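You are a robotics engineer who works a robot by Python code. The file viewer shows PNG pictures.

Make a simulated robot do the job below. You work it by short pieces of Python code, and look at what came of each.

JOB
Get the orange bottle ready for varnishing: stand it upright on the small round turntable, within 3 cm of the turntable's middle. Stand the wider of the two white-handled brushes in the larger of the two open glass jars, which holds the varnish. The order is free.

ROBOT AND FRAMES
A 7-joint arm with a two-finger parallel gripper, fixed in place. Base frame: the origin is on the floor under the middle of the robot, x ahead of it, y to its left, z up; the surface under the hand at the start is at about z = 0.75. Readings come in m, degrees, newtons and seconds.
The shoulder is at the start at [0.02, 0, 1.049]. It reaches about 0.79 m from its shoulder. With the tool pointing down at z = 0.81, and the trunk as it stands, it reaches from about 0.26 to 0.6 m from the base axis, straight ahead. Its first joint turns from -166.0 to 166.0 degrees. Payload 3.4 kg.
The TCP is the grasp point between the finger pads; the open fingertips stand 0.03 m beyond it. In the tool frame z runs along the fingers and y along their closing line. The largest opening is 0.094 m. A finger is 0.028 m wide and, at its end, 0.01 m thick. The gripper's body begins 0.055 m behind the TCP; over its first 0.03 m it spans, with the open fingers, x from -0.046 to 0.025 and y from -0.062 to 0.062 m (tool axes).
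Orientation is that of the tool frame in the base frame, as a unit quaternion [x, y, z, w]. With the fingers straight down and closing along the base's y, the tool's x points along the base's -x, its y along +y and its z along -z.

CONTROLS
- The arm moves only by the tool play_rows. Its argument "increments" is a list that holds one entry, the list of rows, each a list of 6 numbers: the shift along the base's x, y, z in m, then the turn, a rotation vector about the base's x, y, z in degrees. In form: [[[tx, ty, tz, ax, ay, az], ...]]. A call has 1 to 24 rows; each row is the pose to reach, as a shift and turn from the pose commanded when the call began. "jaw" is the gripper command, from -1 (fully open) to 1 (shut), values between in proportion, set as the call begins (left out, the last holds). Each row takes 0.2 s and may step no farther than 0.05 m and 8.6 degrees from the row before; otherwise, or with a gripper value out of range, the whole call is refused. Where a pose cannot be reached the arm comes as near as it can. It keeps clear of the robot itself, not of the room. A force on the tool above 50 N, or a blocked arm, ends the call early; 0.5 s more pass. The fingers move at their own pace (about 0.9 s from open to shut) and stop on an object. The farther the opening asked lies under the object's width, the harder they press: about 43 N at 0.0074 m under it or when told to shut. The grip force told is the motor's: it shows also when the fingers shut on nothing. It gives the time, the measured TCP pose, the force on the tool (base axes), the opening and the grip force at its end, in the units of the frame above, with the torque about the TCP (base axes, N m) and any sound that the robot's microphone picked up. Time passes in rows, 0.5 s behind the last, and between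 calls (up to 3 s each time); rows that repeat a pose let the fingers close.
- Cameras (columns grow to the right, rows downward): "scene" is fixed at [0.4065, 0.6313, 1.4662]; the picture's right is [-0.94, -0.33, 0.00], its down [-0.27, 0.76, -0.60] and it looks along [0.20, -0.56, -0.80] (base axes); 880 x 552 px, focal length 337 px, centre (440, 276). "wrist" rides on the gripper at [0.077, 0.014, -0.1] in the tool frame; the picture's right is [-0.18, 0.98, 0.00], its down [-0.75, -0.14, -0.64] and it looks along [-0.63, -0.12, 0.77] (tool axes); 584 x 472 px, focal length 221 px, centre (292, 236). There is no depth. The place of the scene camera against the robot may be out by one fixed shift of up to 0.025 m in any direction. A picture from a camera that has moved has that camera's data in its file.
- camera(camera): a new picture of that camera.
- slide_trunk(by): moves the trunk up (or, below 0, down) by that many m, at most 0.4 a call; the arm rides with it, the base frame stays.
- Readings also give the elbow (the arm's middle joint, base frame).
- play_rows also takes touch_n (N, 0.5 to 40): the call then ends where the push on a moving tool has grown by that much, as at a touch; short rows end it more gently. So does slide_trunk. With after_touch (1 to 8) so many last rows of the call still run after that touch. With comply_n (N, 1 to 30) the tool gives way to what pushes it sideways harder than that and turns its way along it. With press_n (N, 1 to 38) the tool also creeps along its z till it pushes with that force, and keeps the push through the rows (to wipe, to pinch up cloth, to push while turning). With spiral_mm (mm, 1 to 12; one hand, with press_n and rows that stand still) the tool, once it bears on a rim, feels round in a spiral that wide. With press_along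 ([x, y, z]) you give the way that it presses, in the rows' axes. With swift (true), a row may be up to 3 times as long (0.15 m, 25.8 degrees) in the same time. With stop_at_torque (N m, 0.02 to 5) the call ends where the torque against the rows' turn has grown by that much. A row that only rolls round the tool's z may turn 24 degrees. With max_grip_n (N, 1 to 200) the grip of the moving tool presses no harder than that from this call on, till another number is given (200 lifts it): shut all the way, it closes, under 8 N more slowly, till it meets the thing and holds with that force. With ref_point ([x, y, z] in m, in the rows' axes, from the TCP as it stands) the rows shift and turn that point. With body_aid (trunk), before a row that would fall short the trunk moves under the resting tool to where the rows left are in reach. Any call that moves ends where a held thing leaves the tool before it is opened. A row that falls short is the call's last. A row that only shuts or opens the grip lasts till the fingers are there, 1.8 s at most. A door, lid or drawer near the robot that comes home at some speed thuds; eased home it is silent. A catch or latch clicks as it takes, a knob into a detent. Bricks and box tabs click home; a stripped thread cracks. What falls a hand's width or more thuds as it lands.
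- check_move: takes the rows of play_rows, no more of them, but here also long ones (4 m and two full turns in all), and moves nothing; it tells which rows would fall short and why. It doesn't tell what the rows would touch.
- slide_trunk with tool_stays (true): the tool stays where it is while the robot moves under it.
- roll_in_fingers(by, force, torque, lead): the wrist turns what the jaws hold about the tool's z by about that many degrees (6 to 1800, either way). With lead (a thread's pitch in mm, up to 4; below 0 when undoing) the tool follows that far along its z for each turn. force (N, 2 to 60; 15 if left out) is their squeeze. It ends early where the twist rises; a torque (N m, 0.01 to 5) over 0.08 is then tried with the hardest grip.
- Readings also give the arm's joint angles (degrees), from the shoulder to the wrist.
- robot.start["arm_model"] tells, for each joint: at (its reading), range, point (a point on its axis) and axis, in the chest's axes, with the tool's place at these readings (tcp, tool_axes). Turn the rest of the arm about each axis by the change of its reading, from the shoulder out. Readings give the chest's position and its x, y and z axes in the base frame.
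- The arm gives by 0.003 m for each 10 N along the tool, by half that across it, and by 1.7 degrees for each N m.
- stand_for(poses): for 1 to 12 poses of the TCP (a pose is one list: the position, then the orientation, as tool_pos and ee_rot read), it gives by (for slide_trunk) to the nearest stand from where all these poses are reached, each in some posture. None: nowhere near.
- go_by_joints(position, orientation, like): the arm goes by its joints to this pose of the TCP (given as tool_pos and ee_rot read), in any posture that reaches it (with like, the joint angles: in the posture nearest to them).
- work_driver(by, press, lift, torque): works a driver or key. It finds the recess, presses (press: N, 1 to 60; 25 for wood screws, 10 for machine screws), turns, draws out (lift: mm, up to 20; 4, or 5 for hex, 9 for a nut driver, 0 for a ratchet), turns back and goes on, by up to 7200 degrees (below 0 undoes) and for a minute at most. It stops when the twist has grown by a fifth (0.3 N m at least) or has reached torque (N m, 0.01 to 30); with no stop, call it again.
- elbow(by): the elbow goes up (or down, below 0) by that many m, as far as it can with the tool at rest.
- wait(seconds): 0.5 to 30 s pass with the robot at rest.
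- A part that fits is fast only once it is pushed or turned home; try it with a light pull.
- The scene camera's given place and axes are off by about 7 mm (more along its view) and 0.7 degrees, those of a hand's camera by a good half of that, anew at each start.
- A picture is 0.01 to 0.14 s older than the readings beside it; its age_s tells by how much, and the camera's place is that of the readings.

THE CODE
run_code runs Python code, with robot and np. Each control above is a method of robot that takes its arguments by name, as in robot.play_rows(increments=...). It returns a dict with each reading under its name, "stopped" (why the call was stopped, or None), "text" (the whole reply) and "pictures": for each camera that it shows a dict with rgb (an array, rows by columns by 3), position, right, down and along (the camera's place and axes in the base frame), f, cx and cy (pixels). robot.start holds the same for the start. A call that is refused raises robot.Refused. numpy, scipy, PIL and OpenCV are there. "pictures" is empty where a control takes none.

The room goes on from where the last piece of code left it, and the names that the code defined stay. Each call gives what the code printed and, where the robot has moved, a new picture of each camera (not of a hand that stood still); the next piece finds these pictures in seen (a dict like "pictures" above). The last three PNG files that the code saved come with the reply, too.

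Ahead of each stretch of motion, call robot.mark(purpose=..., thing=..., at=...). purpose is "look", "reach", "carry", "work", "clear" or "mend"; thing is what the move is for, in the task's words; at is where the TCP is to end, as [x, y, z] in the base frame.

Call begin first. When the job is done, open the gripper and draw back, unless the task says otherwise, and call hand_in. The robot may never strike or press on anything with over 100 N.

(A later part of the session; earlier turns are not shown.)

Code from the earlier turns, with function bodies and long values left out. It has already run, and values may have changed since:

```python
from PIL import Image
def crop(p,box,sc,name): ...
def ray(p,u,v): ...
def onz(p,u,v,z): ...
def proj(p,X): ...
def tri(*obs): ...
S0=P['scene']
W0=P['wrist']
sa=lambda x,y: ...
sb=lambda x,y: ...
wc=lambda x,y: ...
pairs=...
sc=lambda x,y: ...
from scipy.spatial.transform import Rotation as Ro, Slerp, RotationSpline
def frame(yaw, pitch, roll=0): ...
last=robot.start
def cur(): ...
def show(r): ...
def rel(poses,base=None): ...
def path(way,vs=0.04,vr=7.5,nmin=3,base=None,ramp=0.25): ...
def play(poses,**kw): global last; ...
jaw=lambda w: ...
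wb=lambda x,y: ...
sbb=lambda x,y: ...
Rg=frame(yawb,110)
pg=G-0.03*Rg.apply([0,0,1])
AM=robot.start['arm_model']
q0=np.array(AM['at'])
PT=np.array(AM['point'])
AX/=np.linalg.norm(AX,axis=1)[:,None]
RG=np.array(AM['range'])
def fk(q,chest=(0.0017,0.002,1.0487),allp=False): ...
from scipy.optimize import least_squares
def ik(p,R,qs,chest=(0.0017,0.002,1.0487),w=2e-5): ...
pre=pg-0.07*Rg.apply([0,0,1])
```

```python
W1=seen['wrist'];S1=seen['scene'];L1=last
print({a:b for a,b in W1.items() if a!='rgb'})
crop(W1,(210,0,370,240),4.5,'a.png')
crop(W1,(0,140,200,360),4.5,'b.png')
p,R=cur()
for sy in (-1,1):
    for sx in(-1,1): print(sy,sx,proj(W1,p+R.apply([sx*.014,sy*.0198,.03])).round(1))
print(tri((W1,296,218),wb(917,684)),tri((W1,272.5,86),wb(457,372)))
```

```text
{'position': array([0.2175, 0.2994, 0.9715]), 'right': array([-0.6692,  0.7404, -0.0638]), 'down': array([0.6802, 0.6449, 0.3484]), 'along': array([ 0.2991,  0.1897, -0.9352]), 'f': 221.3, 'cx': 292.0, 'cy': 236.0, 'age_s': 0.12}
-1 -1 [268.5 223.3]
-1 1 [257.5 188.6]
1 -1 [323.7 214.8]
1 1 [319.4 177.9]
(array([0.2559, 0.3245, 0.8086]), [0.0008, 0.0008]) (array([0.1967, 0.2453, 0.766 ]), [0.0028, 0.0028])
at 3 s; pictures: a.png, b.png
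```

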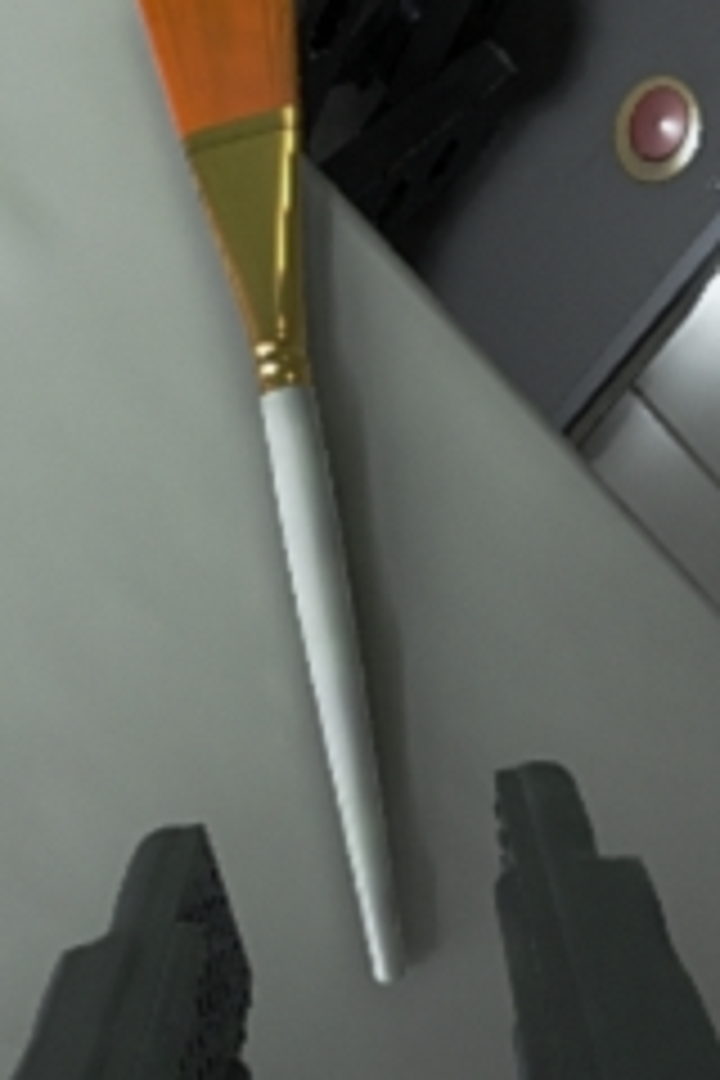

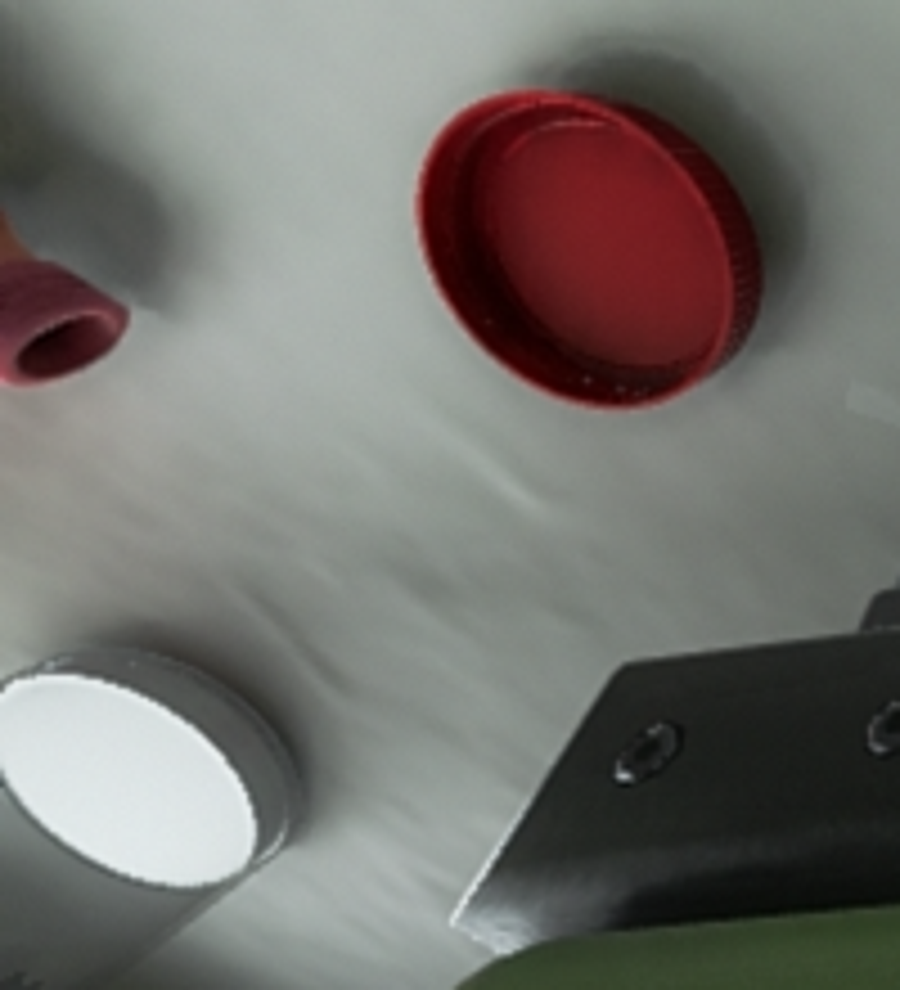

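```python
def corr(p,x,kind):
    A=np.c_[p['right'],p['down'],p['along']]
    k=0 if kind=='s' else 6
    B=A@Ro.from_rotvec(x[k+3:k+6]).as_matrix()
    q=dict(p);q['position']=np.array(p['position'])+A@x[k:k+3];q['right'],q['down'],q['along']=B.T
    return q
kind=lambda p:'s' if p['f']>300 else 'w'
w1a=lambda x,y:(W1,210+x/4.5,y/4.5); w1b=lambda x,y:(W1,x/4.5,140+y/4.5)
w0b=lambda x,y:(W0,200+x/6,180+y/6); w0a=lambda x,y:(W0,420+x/6,130+y/6)
OB={k:list(v) for k,v in pairs.items() if k in('thin end','thin tip','redlid','card','card2','card3')}
OB['end']=[wb(917,684),sbb(155,623),w1a(387,983)]
OB['fer']=[wb(457,372),sbb(582,317),w1a(287,390)]
OB['b1']=[wb(137,250),sbb(745,125)];OB['b2']=[wb(203,84),sbb(850,224)]
OB['f1']=[wb(243,302),sbb(686,187),w1a(183,138)];OB['f2']=[wb(303,178),sbb(760,275),w1a(297,104)]
OB['redlid'].append(w1b(577,250))
OB['pink mouth']=[sc(690,912),w0b(478,137),w1b(68,345)]
OB['liq']=[sc(240,927),w0b(635,345),w1b(125,780)]
OB['jartop']=[sc(237,755),w0b(645,472)]
OB['tt']=[sc(347,493),w0b(343,452)]
OB['pot1']=[sb(297,168),w0a(223,525)];OB['pot2']=[sb(157,269),w0a(375,593)];OB['pot3']=[sb(117,452),w0a(608,521)]
KN=[]  # known points: (X, picture,u,v, sigma px)
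p,R=cur()
KN.append((p+R.apply([.014,-.0205,.03]),*w1a(203,824),2.));KN.append((p+R.apply([.014,.0205,.03]),*w1a(497,770),2.))
p,R=np.array(robot.start['tool_pos']),Ro.from_quat(robot.start['ee_rot'])
KN.append((p+R.apply([.014,-.0475,.03]),*wc(541,476),2.));KN.append((p+R.apply([.014,.0475,.03]),*wc(912,408),2.))
sh=lambda x,y:(S0,620+x/4.5,60+y/4.5)
KN.append((p+R.apply([-.014,.055,.03]),*sh(82,797),2.));KN.append((p+R.apply([.014,.055,.03]),*sh(180,817),2.));KN.append((p+R.apply([-.014,-.047,.03]),*sh(85,592),2.))
ZP={'card':.75,'card2':.75,'card3':.75,'thin end':.753,'thin tip':.753,'end':.756,'fer':.756}
def BA(zs=0.005,zt=None):
    keys=list(OB);X0=np.array([tri(*OB[k])[0] for k in keys])
    def f(x):
        X=x[13:].reshape(-1,3);r=[]
        for k,Xi in zip(keys,X):
            for p,u,v in OB[k]: r+=list((proj(corr(p,x,kind(p)),Xi)-[u,v])/0.7)
            if k in ZP: r.append((Xi[2]-ZP[k]-x[12])/0.002)
        for Xi,p,u,v,sg in KN: r+=list((proj(corr(p,x,kind(p)),Xi)-[u,v])/sg)
        r+=list(x[0:3]/0.012)+list(x[3:6]/0.01)+list(x[6:9]/0.004)+list(x[9:12]/0.006)+[(x[12]-(zt-.75 if zt else 0))/zs]
        return np.array(r)
    s=least_squares(f,np.r_[np.zeros(13),X0.ravel()],loss='soft_l1')
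    x=s.x;print('scene',x[:3].round(4),np.degrees(x[3:6]).round(2),'wrist',x[6:9].round(4),np.degrees(x[9:12]).round(2),'table',round(.75+x[12],4),'rms',np.sqrt(np.mean(s.fun**2)).round(2))
    X=dict(zip(keys,x[13:].reshape(-1,3)))
    for k in keys: print(k,X[k].round(4),[float(np.linalg.norm(proj(corr(p,x,kind(p)),X[k])-[u,v]).round(1)) for p,u,v in OB[k]])
    print([(proj(corr(p,x,kind(p)),Xi)-[u,v]).round(1) for Xi,p,u,v,sg in KN])
    return x[:13],X
CX,XP=BA()
C=lambda p:corr(p,CX,kind(p))
```

```text
scene [-0.0098  0.0057  0.0039] [-0.15  0.15 -0.54] wrist [0.0005 0.0038 0.0006] [-0.56 -0.01  0.09] table 0.7504 rms 0.57
thin end [ 0.2924 -0.1356  0.7531] [0.2, 0.2]
thin tip [ 0.4277 -0.0035  0.7536] [0.1, 0.1]
redlid [0.3682 0.1994 0.7636] [0.9, 0.8, 0.4]
card [ 0.4184 -0.4605  0.7499] [0.6, 0.5]
card2 [ 0.4097 -0.3858  0.7503] [0.3, 0.2]
card3 [ 0.4238 -0.3119  0.7504] [0.1, 0.1]
end [0.2736 0.3376 0.7571] [0.0, 0.4, 0.2]
fer [0.2023 0.247  0.7567] [0.5, 0.6, 0.5]
b1 [0.1731 0.1884 0.7535] [0.1, 0.1]
b2 [0.1526 0.2057 0.7562] [0.1, 0.2]
f1 [0.1847 0.2074 0.7516] [0.2, 0.9, 0.2]
f2 [0.1688 0.2213 0.7552] [0.1, 0.7, 0.2]
pink mouth [0.4694 0.1207 0.7686] [0.3, 0.2, 0.1]
liq [0.6035 0.1694 0.7631] [0.3, 0.2, 0.1]
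jartop [0.6028 0.17   0.8498] [0.2, 0.3]
tt [0.6203 0.0186 0.8003] [2.1, 1.7]
pot1 [0.5733 0.5558 0.8053] [0.0, 0.1]
pot2 [0.6229 0.6297 0.8074] [0.1, 0.1]
pot3 [0.5974 0.7079 0.8105] [0.3, 0.4]
[array([ 0.2, -2.7]), array([-0.6, -2.2]), array([0.9, 2. ]), array([0.1, 3.1]), array([-0.4, -1.1]), array([-0. , -0.3]), array([-0.6, -1.6])]
at 3 s; pictures: none, as the robot has not moved
```

```python
pS,RS=np.array(robot.start['tool_pos']),Ro.from_quat(robot.start['ee_rot'])
camR=lambda p:Ro.from_matrix(np.c_[p['right'],p['down'],p['along']])
Rtc=RS.inv()*camR(W0);ptc=RS.inv().apply(W0['position']-pS)
def toolof(W):
    R=camR(W)*Rtc.inv();return W['position']-R.apply(ptc),R
p,R=toolof(W1);print(p,pre,(R*Rg.inv()).as_rotvec(degrees=True),ptc)
KN[0]=(p+R.apply([.014,-.0205,.03]),*w1a(203,824),2.);KN[1]=(p+R.apply([.014,.0205,.03]),*w1a(497,770),2.)
CX,XP=BA()
```

```text
[0.25453155 0.32367232 0.85283771] [0.25383656 0.32339404 0.85096926] [-0.05853154 -0.23454742 -0.00989966] [ 0.07979487  0.01390513 -0.09736861]
scene [-0.0107  0.0051  0.0027] [-0.2   0.15 -0.46] wrist [0.0007 0.0057 0.0007] [-0.4   0.04  0.18] table 0.7502 rms 0.53
thin end [ 0.2927 -0.135   0.7529] [0.3, 0.2]
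thin tip [ 0.4282 -0.0029  0.7533] [0.1, 0.0]
redlid [0.369  0.2003 0.7635] [0.8, 0.8, 0.3]
card [ 0.4183 -0.4593  0.7496] [0.7, 0.6]
card2 [ 0.4097 -0.3848  0.75  ] [0.3, 0.2]
card3 [ 0.4239 -0.311   0.7501] [0.1, 0.1]
end [0.2744 0.3388 0.757 ] [0.1, 0.4, 0.2]
fer [0.2028 0.248  0.7565] [0.5, 0.6, 0.5]
b1 [0.1735 0.1893 0.753 ] [0.1, 0.1]
b2 [0.1529 0.2066 0.7557] [0.1, 0.2]
f1 [0.1851 0.2083 0.7514] [0.2, 0.9, 0.2]
f2 [0.1692 0.2223 0.755 ] [0.1, 0.8, 0.2]
pink mouth [0.4702 0.1214 0.7683] [0.4, 0.2, 0.1]
liq [0.6045 0.1699 0.7624] [0.2, 0.2, 0.1]
jartop [0.6037 0.1704 0.8496] [0.2, 0.3]
tt [0.621  0.019  0.7999] [2.1, 1.8]
pot1 [0.5745 0.5568 0.8056] [0.0, 0.0]
pot2 [0.6243 0.6308 0.8078] [0.1, 0.1]
pot3 [0.5988 0.7091 0.811 ] [0.3, 0.4]
[array([ 1.2, -0.1]), array([-0.5,  0.5]), array([ 0.3, -0.3]), array([-0.5,  0.4]), array([-0.2, -1.1]), array([ 0.1, -0.3]), array([-0.5, -1.6])]
at 3 s; pictures: none, as the robot has not moved
```

```python
cmd=(pre,Rg)
def cur(): return np.array(cmd[0]),cmd[1]
def meas(): return np.array(last['tool_pos']),Ro.from_quat(last['ee_rot'])
def play(poses,**kw):
    global last,cmd
    assert len(poses)<=24,len(poses)
    r=robot.play_rows(increments=[rel(poses)],**kw); last=r; show(r)
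    cmd=poses[-1] if not r['stopped'] else meas()
    return r
E,F=XP['end'],XP['fer'];u=E-F;u[2]=0;u/=np.linalg.norm(u);yawb=np.degrees(np.arctan2(u[1],u[0]))
Rg=frame(yawb,110);zt=Rg.apply([0,0,1])
G=E-0.055*u;G[2]=0.7502+0.0048+0.0008
pg=G-0.03*zt;print(yawb,pg)
robot.mark(purpose="reach",thing="wider white-handled brush",at=[float(v) for v in pg])
play(path([(pg+[0,0,.01],Rg)],vs=0.025))
r=play([(pg+[0,0,h],Rg) for h in(.006,.003,.0015,0)],touch_n=3)
```

```text
51.718944500653166 [0.24669387 0.30366169 0.78399078]
{'stopped': None, 'time': 4.9, 'tool_pos': [0.245, 0.3025, 0.7949], 'ee_rot': [-0.429, 0.886, -0.076, -0.157], 'force': [0.1, -0.1, 0.6], 'wrist_torque': [0.01, 0.03, -0.01], 'width': 0.0397, 'grasp_force': 0.0, 'joint angles': [-51.5, 57.0, 3.0, 93.5, 2.8, 49.5, 0.2], 'elbow': [0.1969, 0.2255, 1.1974], "joints allow a turn about the tool's z of": [200.0, -200.0], 'trunk travel left (down, up)': [-0.168, 0.218], 'chest position': [0.0022, 0.0016, 1.0486]}
{'stopped': None, 'time': 6.0, 'tool_pos': [0.2469, 0.3024, 0.7854], 'ee_rot': [-0.429, 0.886, -0.076, -0.156], 'force': [0.5, -0.2, -0.7], 'wrist_torque': [-0.04, -0.03, -0.01], 'width': 0.0397, 'grasp_force': 0.0, 'joint angles': [-51.6, 58.3, 3.0, 93.1, 2.8, 48.4, 0.1], 'elbow': [0.2005, 0.2291, 1.188], "joints allow a turn about the tool's z of": [200.0, -200.0], 'trunk travel left (down, up)': [-0.168, 0.218], 'chest position': [0.0022, 0.0016, 1.0486]}
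at 6 s; pictures: scene, wrist
```

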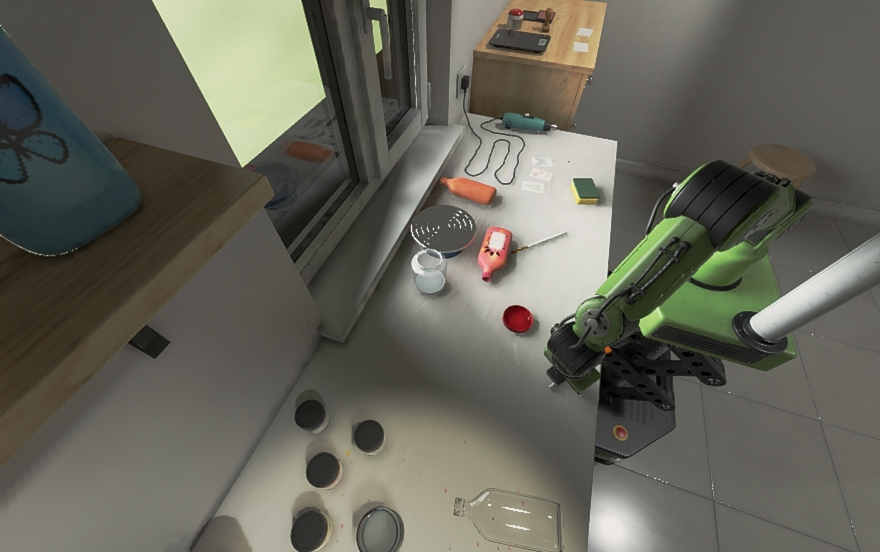

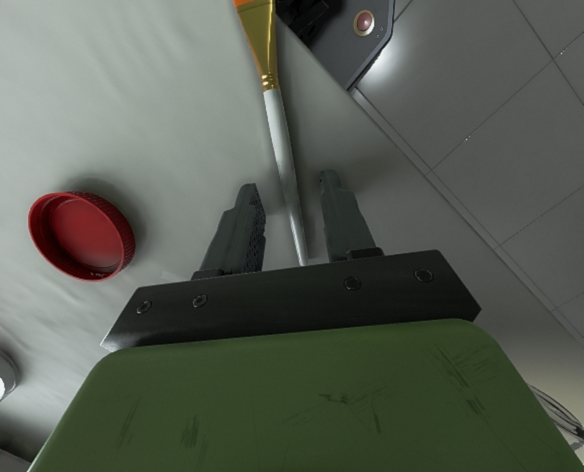

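```python
W2=seen['wrist'];print(toolof(W2)[0])
for k in('fer','end','f1','f2','redlid'):print(k,proj(C(W2),XP[k]).round(1))
crop(W2,(210,0,370,280),4,'a.png')
crop(W2,(0,170,160,300),6,'b.png')
```

```text
[0.24585764 0.30474234 0.78532755]
fer [271.2  93.6]
end [302.9 267.9]
f1 [237.4  12.1]
f2 [274.7  -0. ]
redlid [ 78.  240.2]
at 6 s; pictures: a.png, b.png
```

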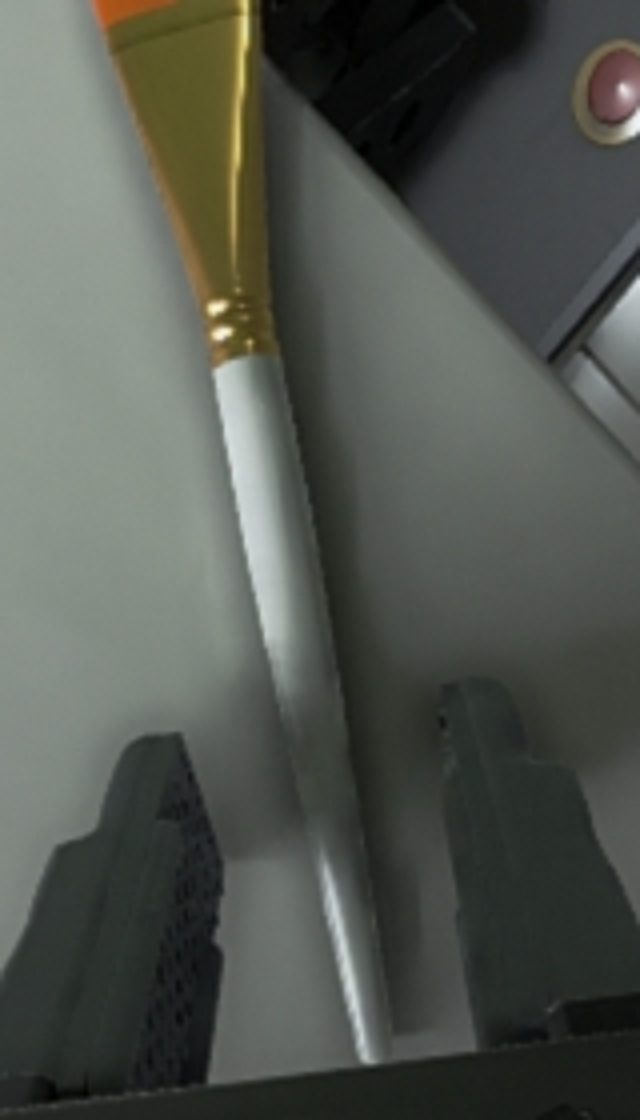

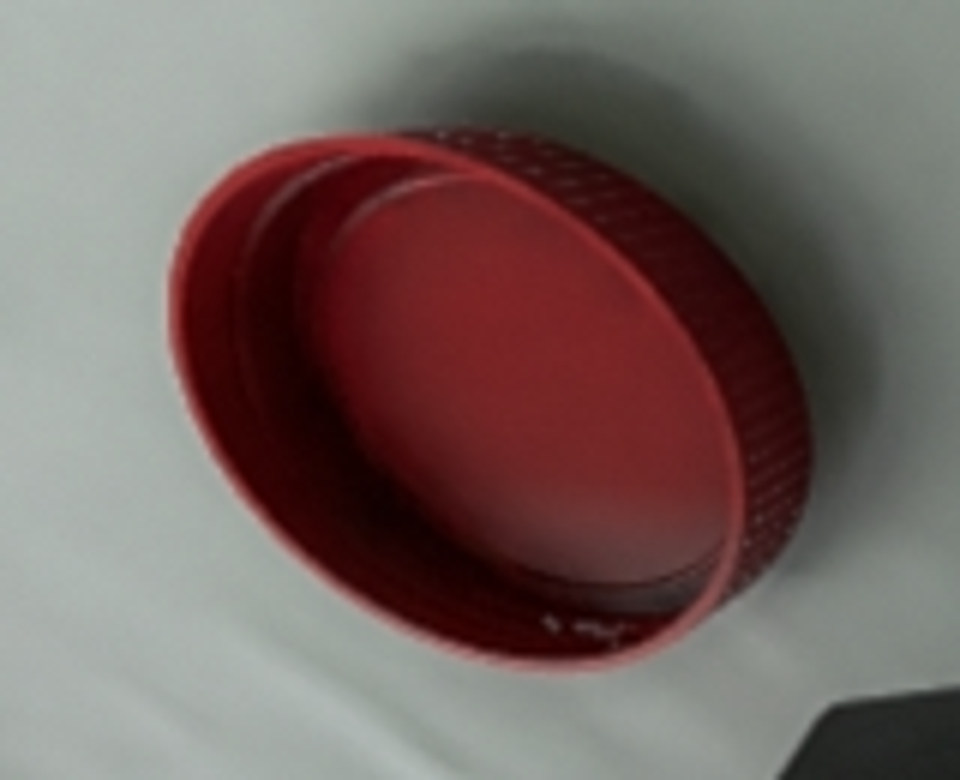

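```python
r=play([(pg-[0,0,.0008],Rg)],jaw=1,max_grip_n=25)
if 0.005<r['width']<0.016:
    Rj=frame(18,20);pj=np.array([.6037,.170,.882])-0.03*Rj.apply([0,0,1])
    robot.mark(purpose="carry",thing="wider white-handled brush",at=[float(v) for v in pj])
    Wg=robot.camera(camera='wrist')['pictures']['wrist'];crop(Wg,(210,0,370,280),4,'a.png')
```

```text
{'stopped': None, 'time': 8.1, 'tool_pos': [0.247, 0.3024, 0.7853], 'ee_rot': [-0.429, 0.887, -0.076, -0.155], 'force': [0.8, 0.0, -0.9], 'wrist_torque': [-0.01, 0.01, -0.02], 'width': 0.0078, 'grasp_force': 31.9, 'joint angles': [-51.6, 58.3, 3.0, 93.2, 2.9, 48.3, 0.1], 'elbow': [0.2005, 0.2291, 1.188], "joints allow a turn about the tool's z of": [200.0, -210.0], 'trunk travel left (down, up)': [-0.168, 0.218], 'chest position': [0.0021, 0.0016, 1.0486]}
at 8 s; pictures: scene, wrist, a.png
```

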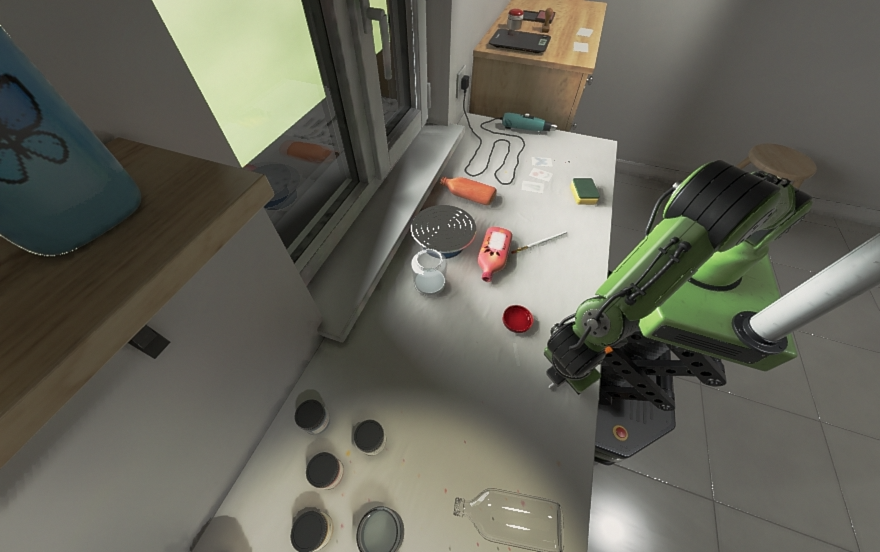

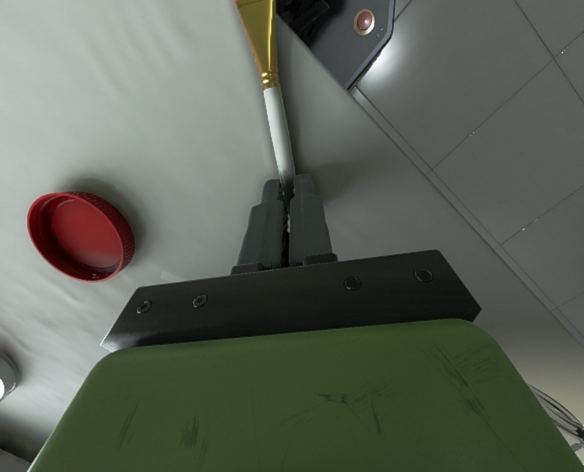

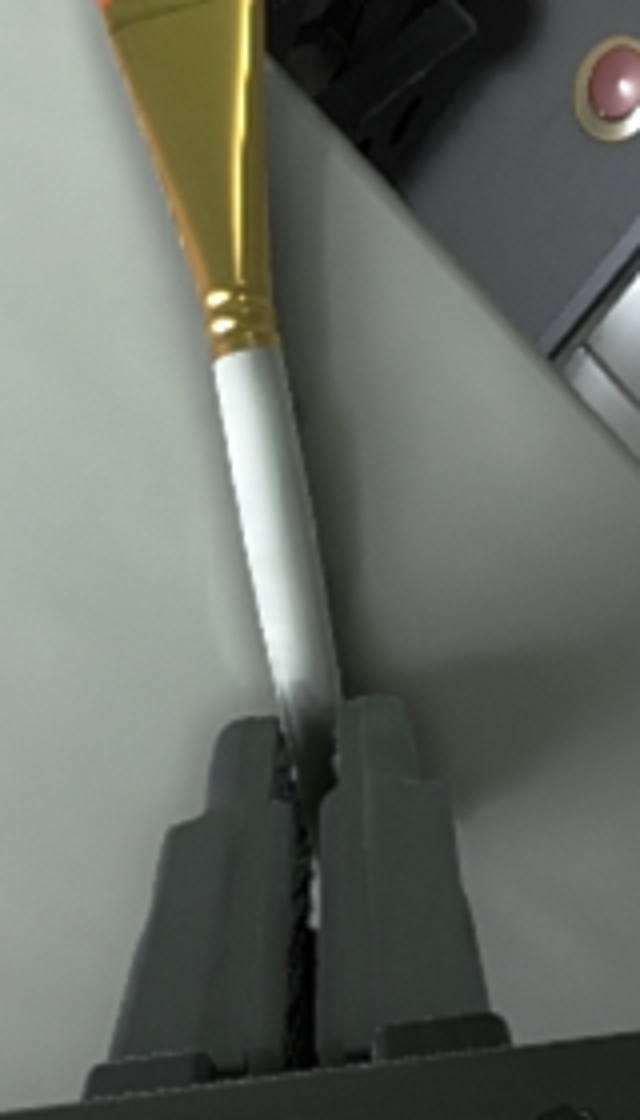

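```python
p,R=toolof(Wg)
TIPw=(XP['b1']+XP['b2'])/2
tipT=R.inv().apply(TIPw-p);endT=R.inv().apply(XP['end']-p);ferT=R.inv().apply(XP['fer']-p);print(tipT,endT)
JAR=np.array([.604,.170,.85])
pa=JAR+[0,0,.035]-Rj.apply(tipT)
ps=path([(pg+[.005,0,.06],frame(yawb,108)),([.38,.245,.97],frame(36,65)),(pa,Rj)],vs=0.035,vr=6.5)
print(len(ps));print(np.array([p+R.apply(tipT) for p,R in ps]).round(3))
c=robot.check_move(increments=[rel(ps)]);print(c['text'])
if 'every row' in c['text']: play(ps)
```

```text
[ 0.11637555 -0.00101031  0.07517994] [-0.05141975 -0.00111984  0.01143175]
19
[[0.164 0.197 0.763]
 [0.166 0.197 0.783]
 [0.17  0.199 0.81 ]
 [0.178 0.202 0.82 ]
 [0.192 0.204 0.828]
 [0.211 0.204 0.835]
 [0.234 0.203 0.841]
 [0.26  0.201 0.846]
 [0.288 0.2   0.85 ]
 [0.315 0.201 0.852]
 [0.345 0.2   0.855]
 [0.377 0.197 0.858]
 [0.411 0.195 0.862]
 [0.447 0.191 0.866]
 [0.484 0.187 0.871]
 [0.523 0.182 0.876]
 [0.563 0.177 0.881]
 [0.59  0.172 0.884]
 [0.604 0.17  0.885]]
every row is in reach
{'stopped': None, 'time': 12.4, 'tool_pos': [0.5752, 0.1595, 1.0215], 'ee_rot': [-0.13, 0.809, 0.09, 0.566], 'force': [0.2, -0.7, -0.2], 'wrist_torque': [0.01, -0.02, 0.0], 'width': 0.0076, 'grasp_force': 30.5, 'joint angles': [-21.3, 36.0, -11.0, 111.8, -9.8, -37.7, -1.9], 'elbow': [0.2238, 0.0744, 1.2917], "joints allow a turn about the tool's z of": [180.0, -180.0], 'trunk travel left (down, up)': [-0.168, 0.218], 'chest position': [0.0019, 0.0014, 1.0478]}
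at 12 s; pictures: scene, wrist
```

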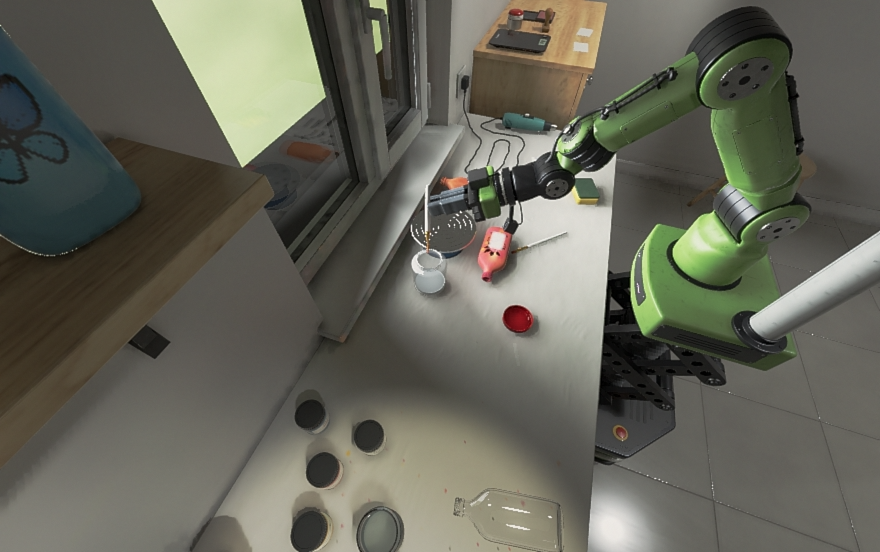

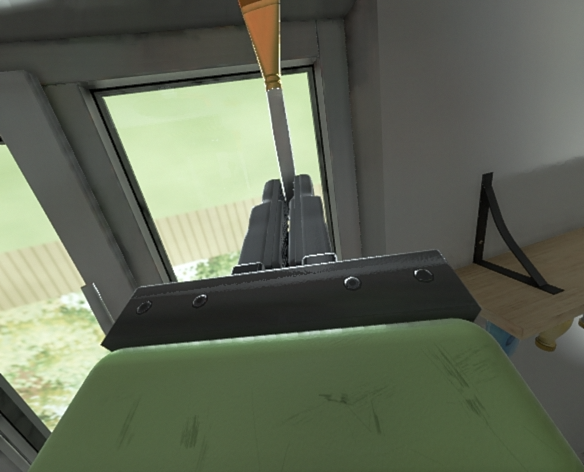

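```python
from PIL import ImageDraw
def ov(p,box,sc_,name,pts=(),lines=()):
    im=Image.fromarray(np.asarray(p['rgb']).astype(np.uint8)).crop(box)
    im=im.resize((int(im.width*sc_),int(im.height*sc_)),Image.BICUBIC);d=ImageDraw.Draw(im);q=C(p)
    f=lambda X:tuple((proj(q,X)-box[:2])*sc_)
    for X in pts:
        x,y=f(X);d.ellipse([x-3,y-3,x+3,y+3],outline=(0,255,0),fill=(255,0,255))
    for L in lines: d.line([f(X) for X in L],fill=(0,255,255),width=1)
    im.save(name)
circ=lambda c,r:[np.array(c)+r*np.array([np.cos(a),np.sin(a),0]) for a in np.linspace(0,2*np.pi,60)]
S3=seen['scene'];W3=seen['wrist'];p,R=toolof(W3);print(p,p+R.apply(tipT))
ov(S3,(390,170,520,305),8,'a.png',[p+R.apply(t) for t in(tipT,endT,ferT)],[circ(JAR,.031),circ([.604,.17,.75],.042),circ([.621,.019,.8],.09)])
crop(S3,(390,170,520,305),8,'b.png')
```

```text
[0.57232828 0.15968573 1.02365281] [0.60223146 0.1679361  0.88861932]
at 12 s; pictures: a.png, b.png
```

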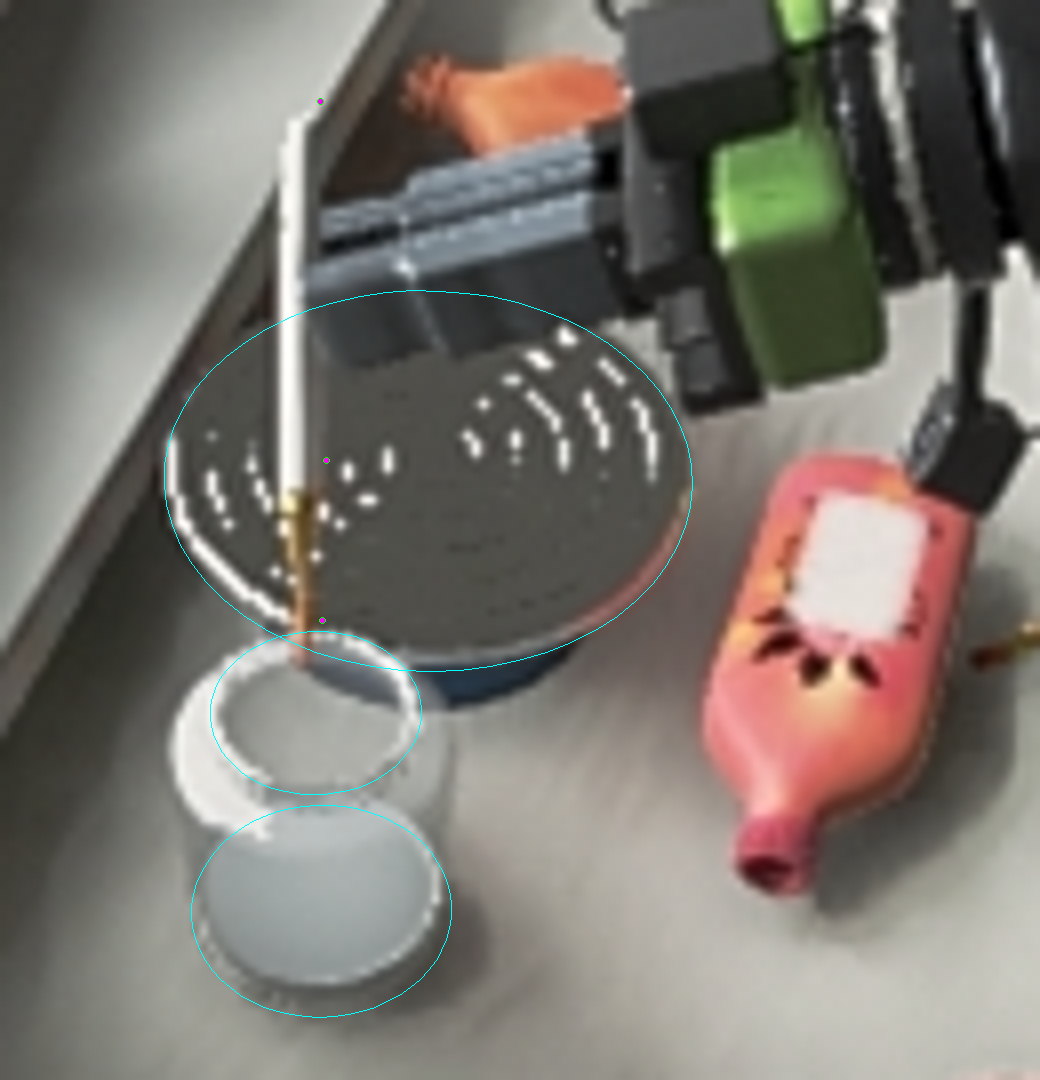

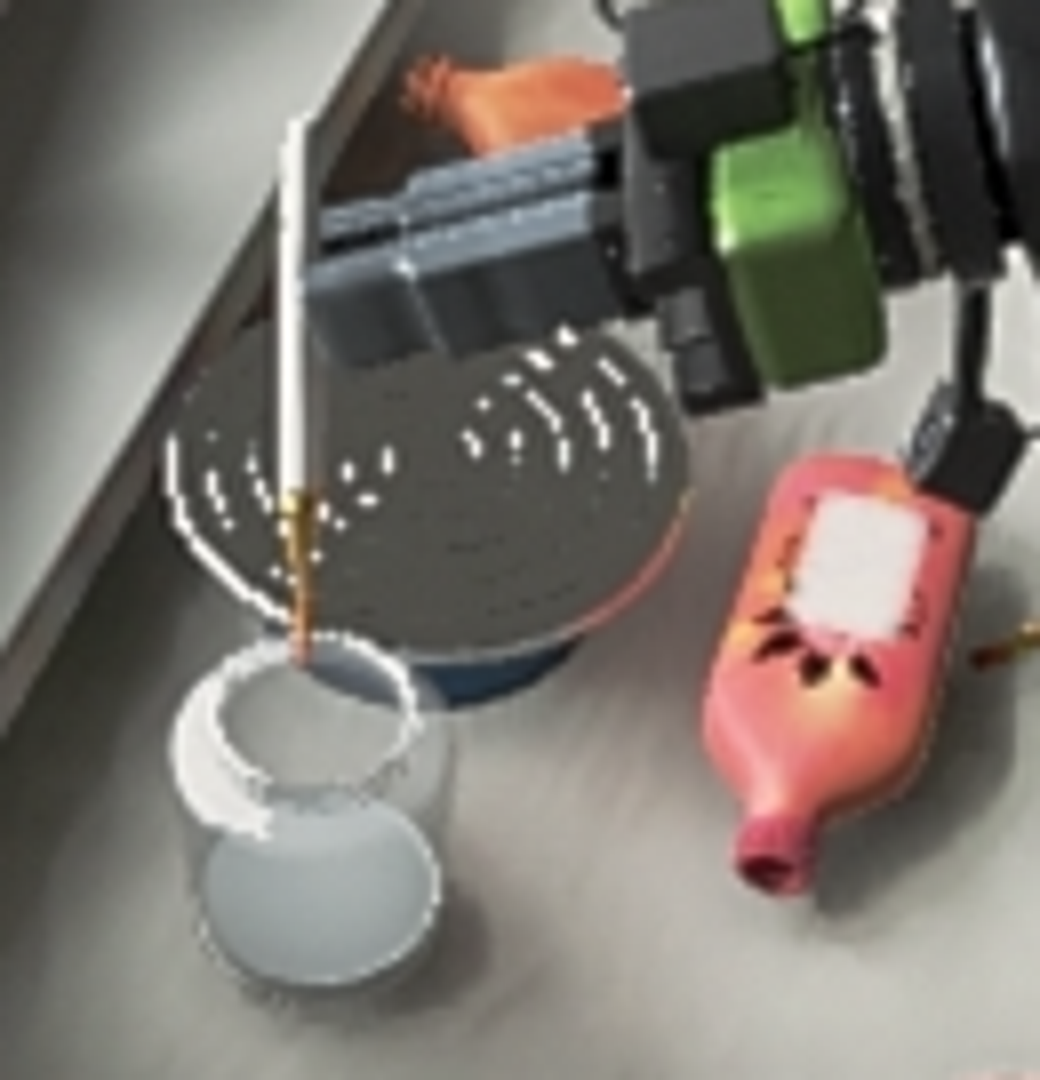

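```python
uj=np.array([np.cos(np.radians(18)),np.sin(np.radians(18)),0])
def bp(off,z,tilt):
    R=frame(18,20+tilt);t=JAR+uj*off;t[2]=z;return (t-R.apply(tipT),R)
fin=bp(-.020,.752,20)
robot.mark(purpose="carry",thing="wider white-handled brush",at=[float(v) for v in fin[0]])
ps=path([bp(-.005,.84,4),bp(-.020,.768,20)],vs=0.022,vr=4)
c=robot.check_move(increments=[rel(ps)]);print(len(ps),c['text'])
r=play(ps)
if not r['stopped']:
    r=play([bp(-.020,z,20) for z in np.arange(.765,.7505,-.002)],touch_n=2)
    p,R=meas();print(p+R.apply(tipT))
```

```text
8 every row is in reach
{'stopped': None, 'time': 14.5, 'tool_pos': [0.6004, 0.1692, 0.9046], 'ee_rot': [-0.142, 0.896, 0.068, 0.416], 'force': [-0.4, 0.2, -0.6], 'wrist_torque': [0.0, 0.04, 0.03], 'width': 0.0076, 'grasp_force': 30.4, 'joint angles': [-20.5, 50.4, -9.6, 94.8, -8.1, -15.2, 1.3], 'elbow': [0.276, 0.0873, 1.2281], "joints allow a turn about the tool's z of": [240.0, -230.0], 'trunk travel left (down, up)': [-0.168, 0.218], 'chest position': [0.0021, 0.0016, 1.0478]}
{'stopped': "stopped in row 8: the force on the tool changed by as much as was asked; the commanded pose now lies on the row's line, as far along as the tool got", 'time': 16.6, 'tool_pos': [0.6005, 0.1684, 0.8945], 'ee_rot': [-0.142, 0.895, 0.068, 0.417], 'force': [0.5, 0.5, 0.3], 'wrist_torque': [-0.01, -0.01, 0.0], 'width': 0.0076, 'grasp_force': 30.3, 'joint angles': [-20.2, 52.0, -9.4, 94.3, -8.2, -16.3, 1.2], 'elbow': [0.2795, 0.0857, 1.2203], "joints allow a turn about the tool's z of": [250.0, -240.0], 'trunk travel left (down, up)': [-0.168, 0.218], 'chest position': [0.0021, 0.0015, 1.0478], 'stopped in row 8': "the force on the tool changed by as much as was asked; the commanded pose now lies on the row's line, as far along as the tool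 got"}
[0.58429914 0.16251219 0.75702572]
at 17 s; pictures: scene, wrist
```

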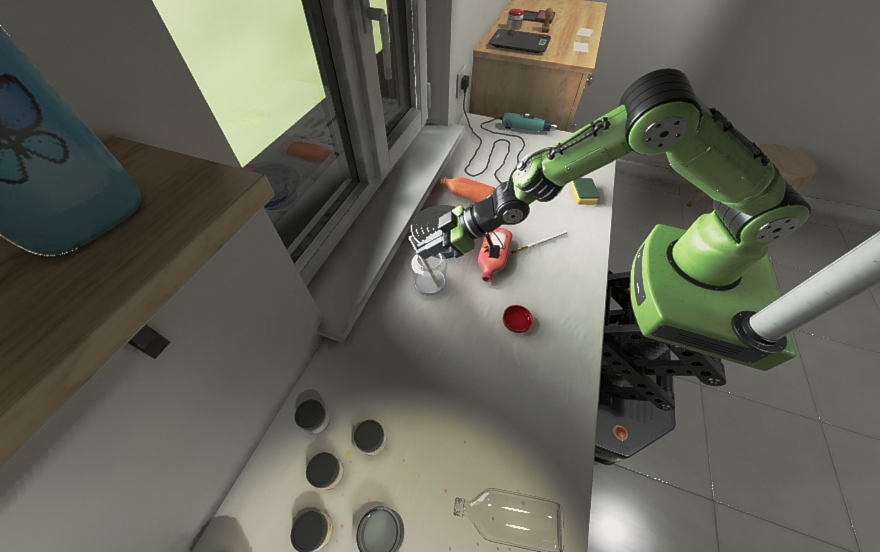

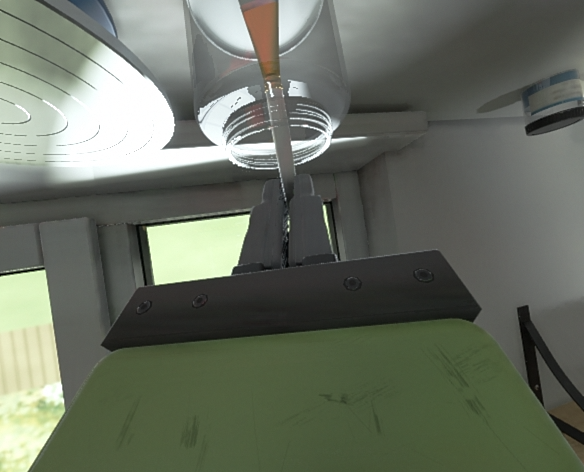

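```python
S4=seen['scene'];W4=seen['wrist'];p,R=toolof(W4);print(p)
ov(W4,(0,0,440,220),3,'a.png',[p+R.apply(t) for t in(tipT,endT,ferT)]+[[.621,.019,.8]],[circ(JAR,.031),circ([.604,.17,.75],.042),circ([.621,.019,.8],.09)])
crop(S4,(390,200,520,305),8,'b.png')
crop(W4,(0,0,200,190),5,'c.png')
```

```text
[0.60090038 0.16764091 0.89670912]
at 17 s; pictures: a.png, b.png, c.png
```

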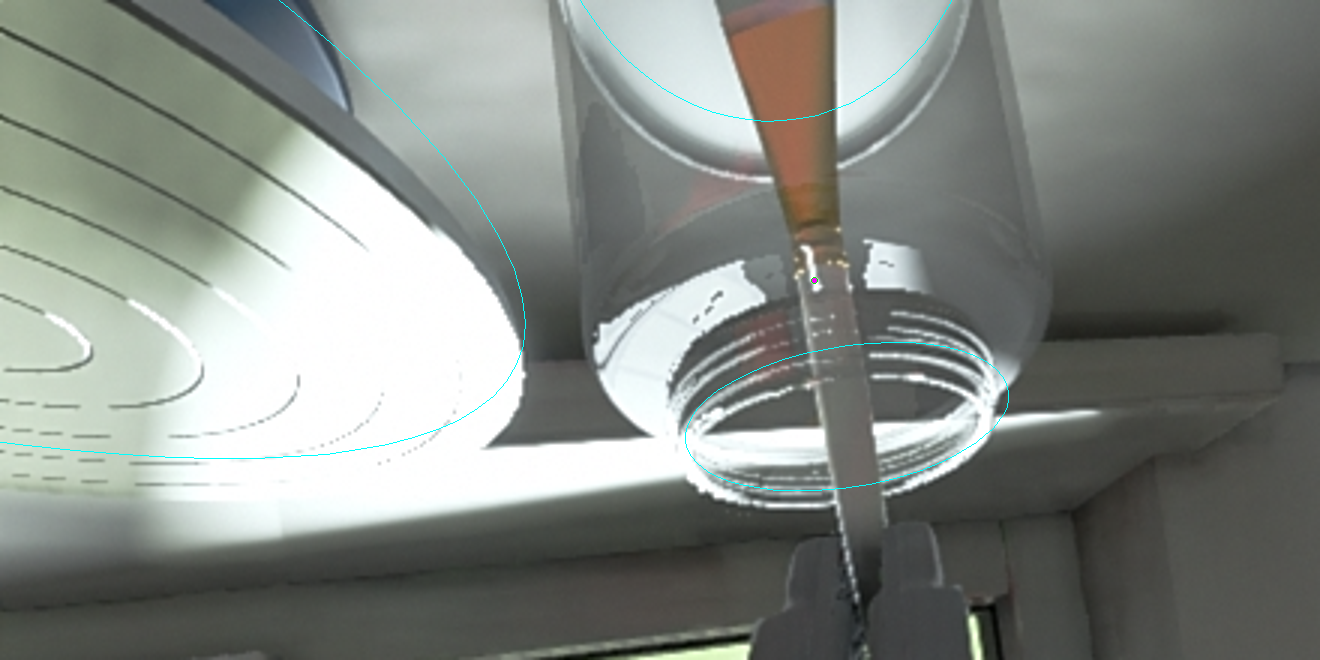

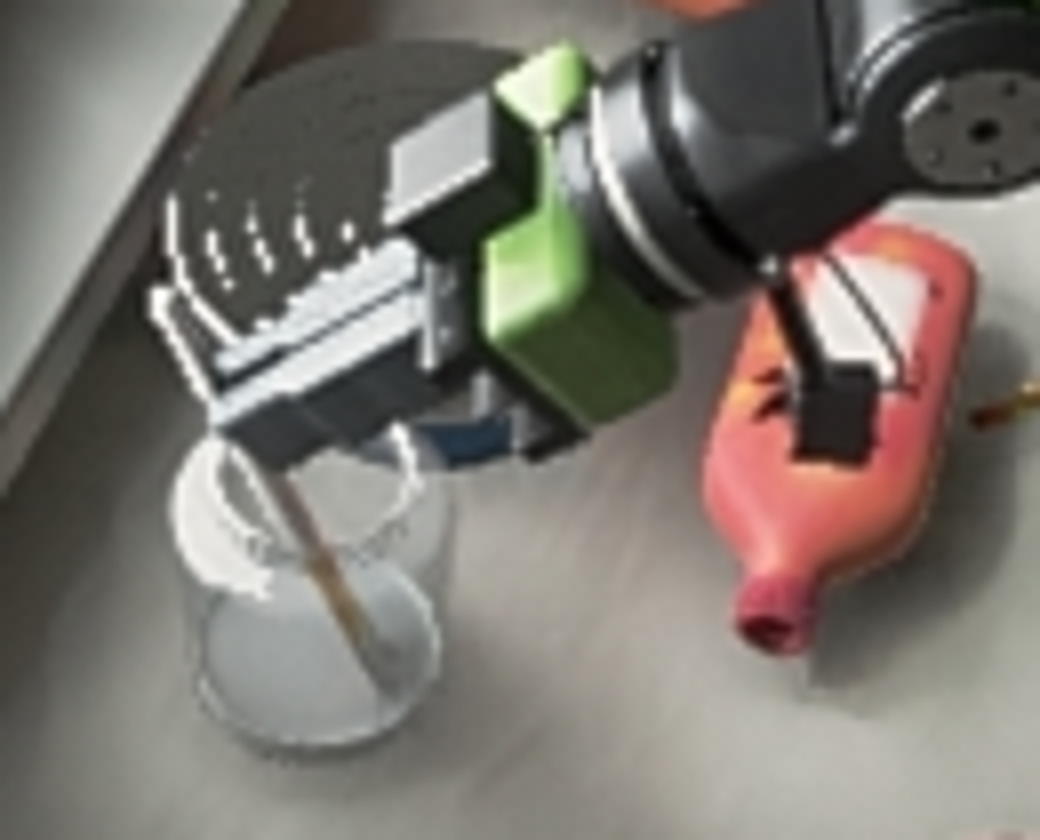

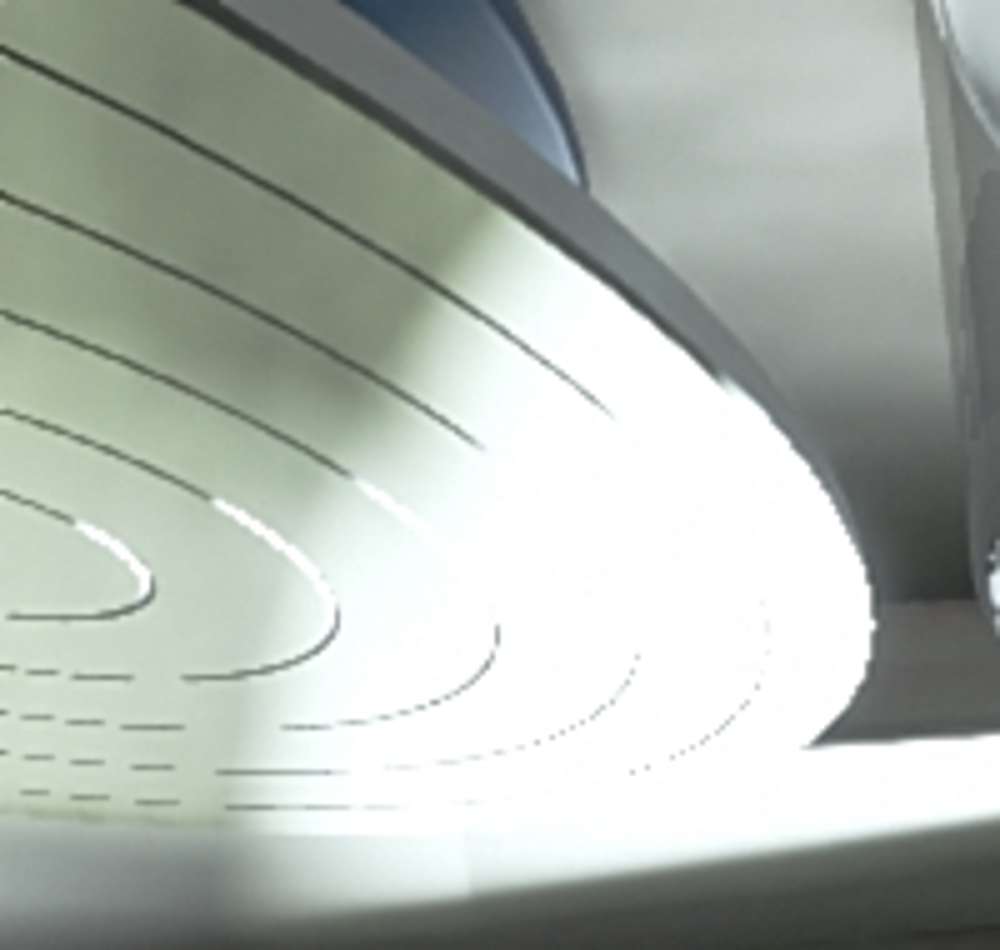

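```python
w4c=lambda x,y:(W4,x/5,y/5)
rim=[w4c(*a) for a in[(178,0),(350,103),(520,218),(700,362),(820,487),(873,620),(850,710),(200,830),(30,817)]]
rim+=[sc(*a) for a in[(85,500),(608,500),(345,318),(350,690),(160,372),(520,372),(560,618),(135,612)]]
rim+=[w0b(*a) for a in[(162,455),(528,480),(320,342),(200,378),(450,380),(200,545)]]
def f(x): 
    r=[]
    for p,u_,v_ in rim:
        q=proj(C(p),np.array([x[:3]+x[3]*np.array([np.cos(a),np.sin(a),0]) for a in np.linspace(0,2*np.pi,3000)]))
        X=onz(C(p),u_,v_,x[2]);sg=np.sign(np.linalg.norm(X-x[:3])-x[3])
        r.append(sg*np.min(np.linalg.norm(q-[u_,v_],axis=1))/(2 if p is W4 else .5))
    return r
s=least_squares(f,[.62,.02,.81,.088],diff_step=1e-3);print(s.x,np.round(s.fun,1));TT=s.x
print('sill',tri((C(W4),1281/3,393/3),(C(S0),343,339)),tri((C(W4),1277/3,336/3),(C(S0),343.5,343)))
crop(S0,(430,165,510,215),14,'a.png')
crop(S0,(300,300,380,360),12,'b.png')
for n,(x,y),z in [('mouth',(328,122),.769),('base top far',(765,185),.785),('base top near',(705,295),.78),('base low near',(712,318),.755),('shoulder far',(480,97),.782),('shoulder near low',(420,228),.755),('pink base L',(715,500),.78),('pink base R',(895,540),.78),('pink sh L',(620,760),.775),('pink sh R',(845,790),.775)]:
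    p_,a,b=sc(x,y);print(n,onz(C(p_),a,b,z).round(3))
```

```text
[0.6210175  0.021527   0.81360542 0.08680598] [-1.3 -1.3 -1.4 -1.3 -0.8 -1.  -0.3  0.3  0.3  0.8  0.8 -1.4  2.1 -0.9
 -2.1  2.7  1.9 -0.7  2.2  1.3  1.4 -0.2  1.4]
sill (array([0.7239, 0.3963, 0.79  ]), [0.0044, 0.0044]) (array([0.7263, 0.3978, 0.7656]), [0.0015, 0.0015])
mouth [ 0.711 -0.214  0.769]
base top far [ 0.532 -0.216  0.785]
base top near [ 0.538 -0.152  0.78 ]
base low near [ 0.537 -0.169  0.755]
shoulder far [ 0.653 -0.234  0.782]
shoulder near low [ 0.66  -0.181  0.755]
pink base L [ 0.507 -0.049  0.78 ]
pink base R [ 0.443 -0.051  0.78 ]
pink sh L [0.507 0.073 0.775]
pink sh R [0.434 0.06  0.775]
at 17 s; pictures: a.png, b.png
```

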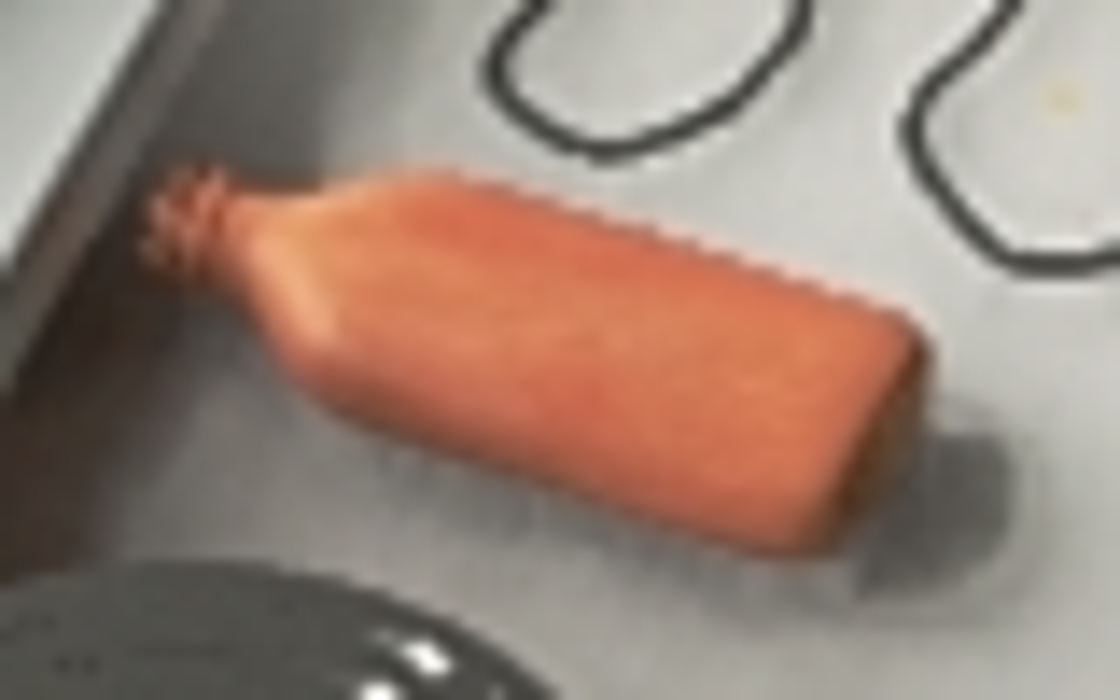

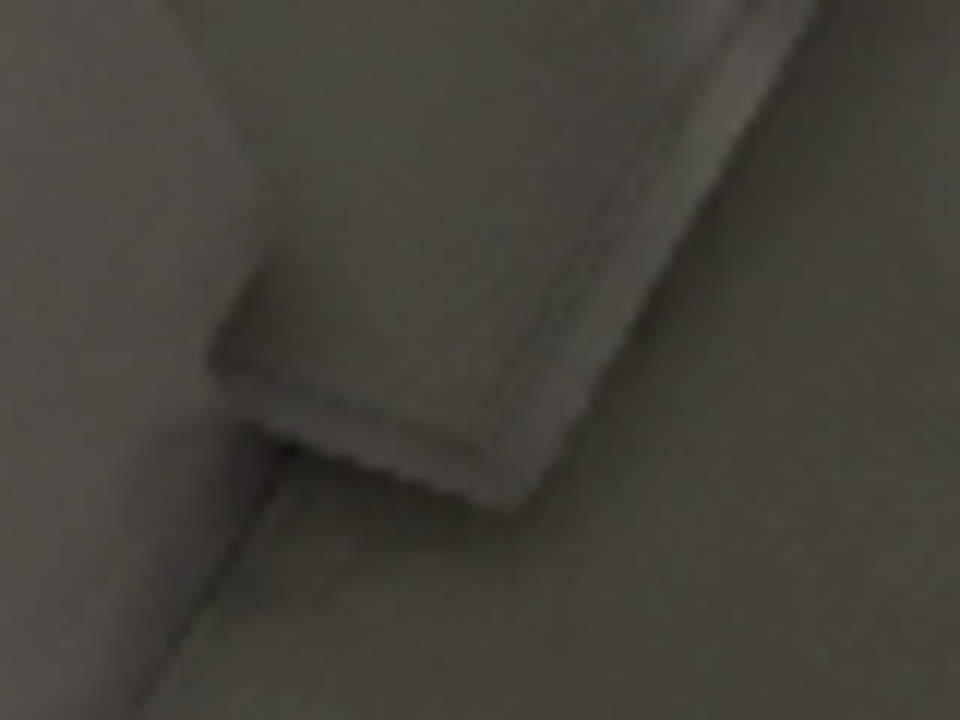

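```python
def hand_lines(p,R,r1=.04,r6=.04):
    L=[];a=np.linspace(0,2*np.pi,50)
    for z in(-.115,-.14): L.append([p+R.apply([r1*np.cos(t),r1*np.sin(t),z]) for t in a])
    for y in(-.04,.04): L.append([p+R.apply([r6*np.cos(t),y,-.205+r6*np.sin(t)]) for t in a])
    for y in (-.02,.02): L.append([p+R.apply(v) for v in[(-.046,y,-.055),(-.046,y,-.105),(.025,y,-.105),(.025,y,-.055),(-.046,y,-.055)]])
    return L
ov(S3,(420,110,640,250),6,'a.png',[],hand_lines(pa,Rj))
crop(S3,(420,110,640,250),6,'b.png')
ov(S0,(620,0,880,260),4,'c.png',[],hand_lines(pS,RS))
```

```text
at 17 s; pictures: a.png, b.png, c.png
```

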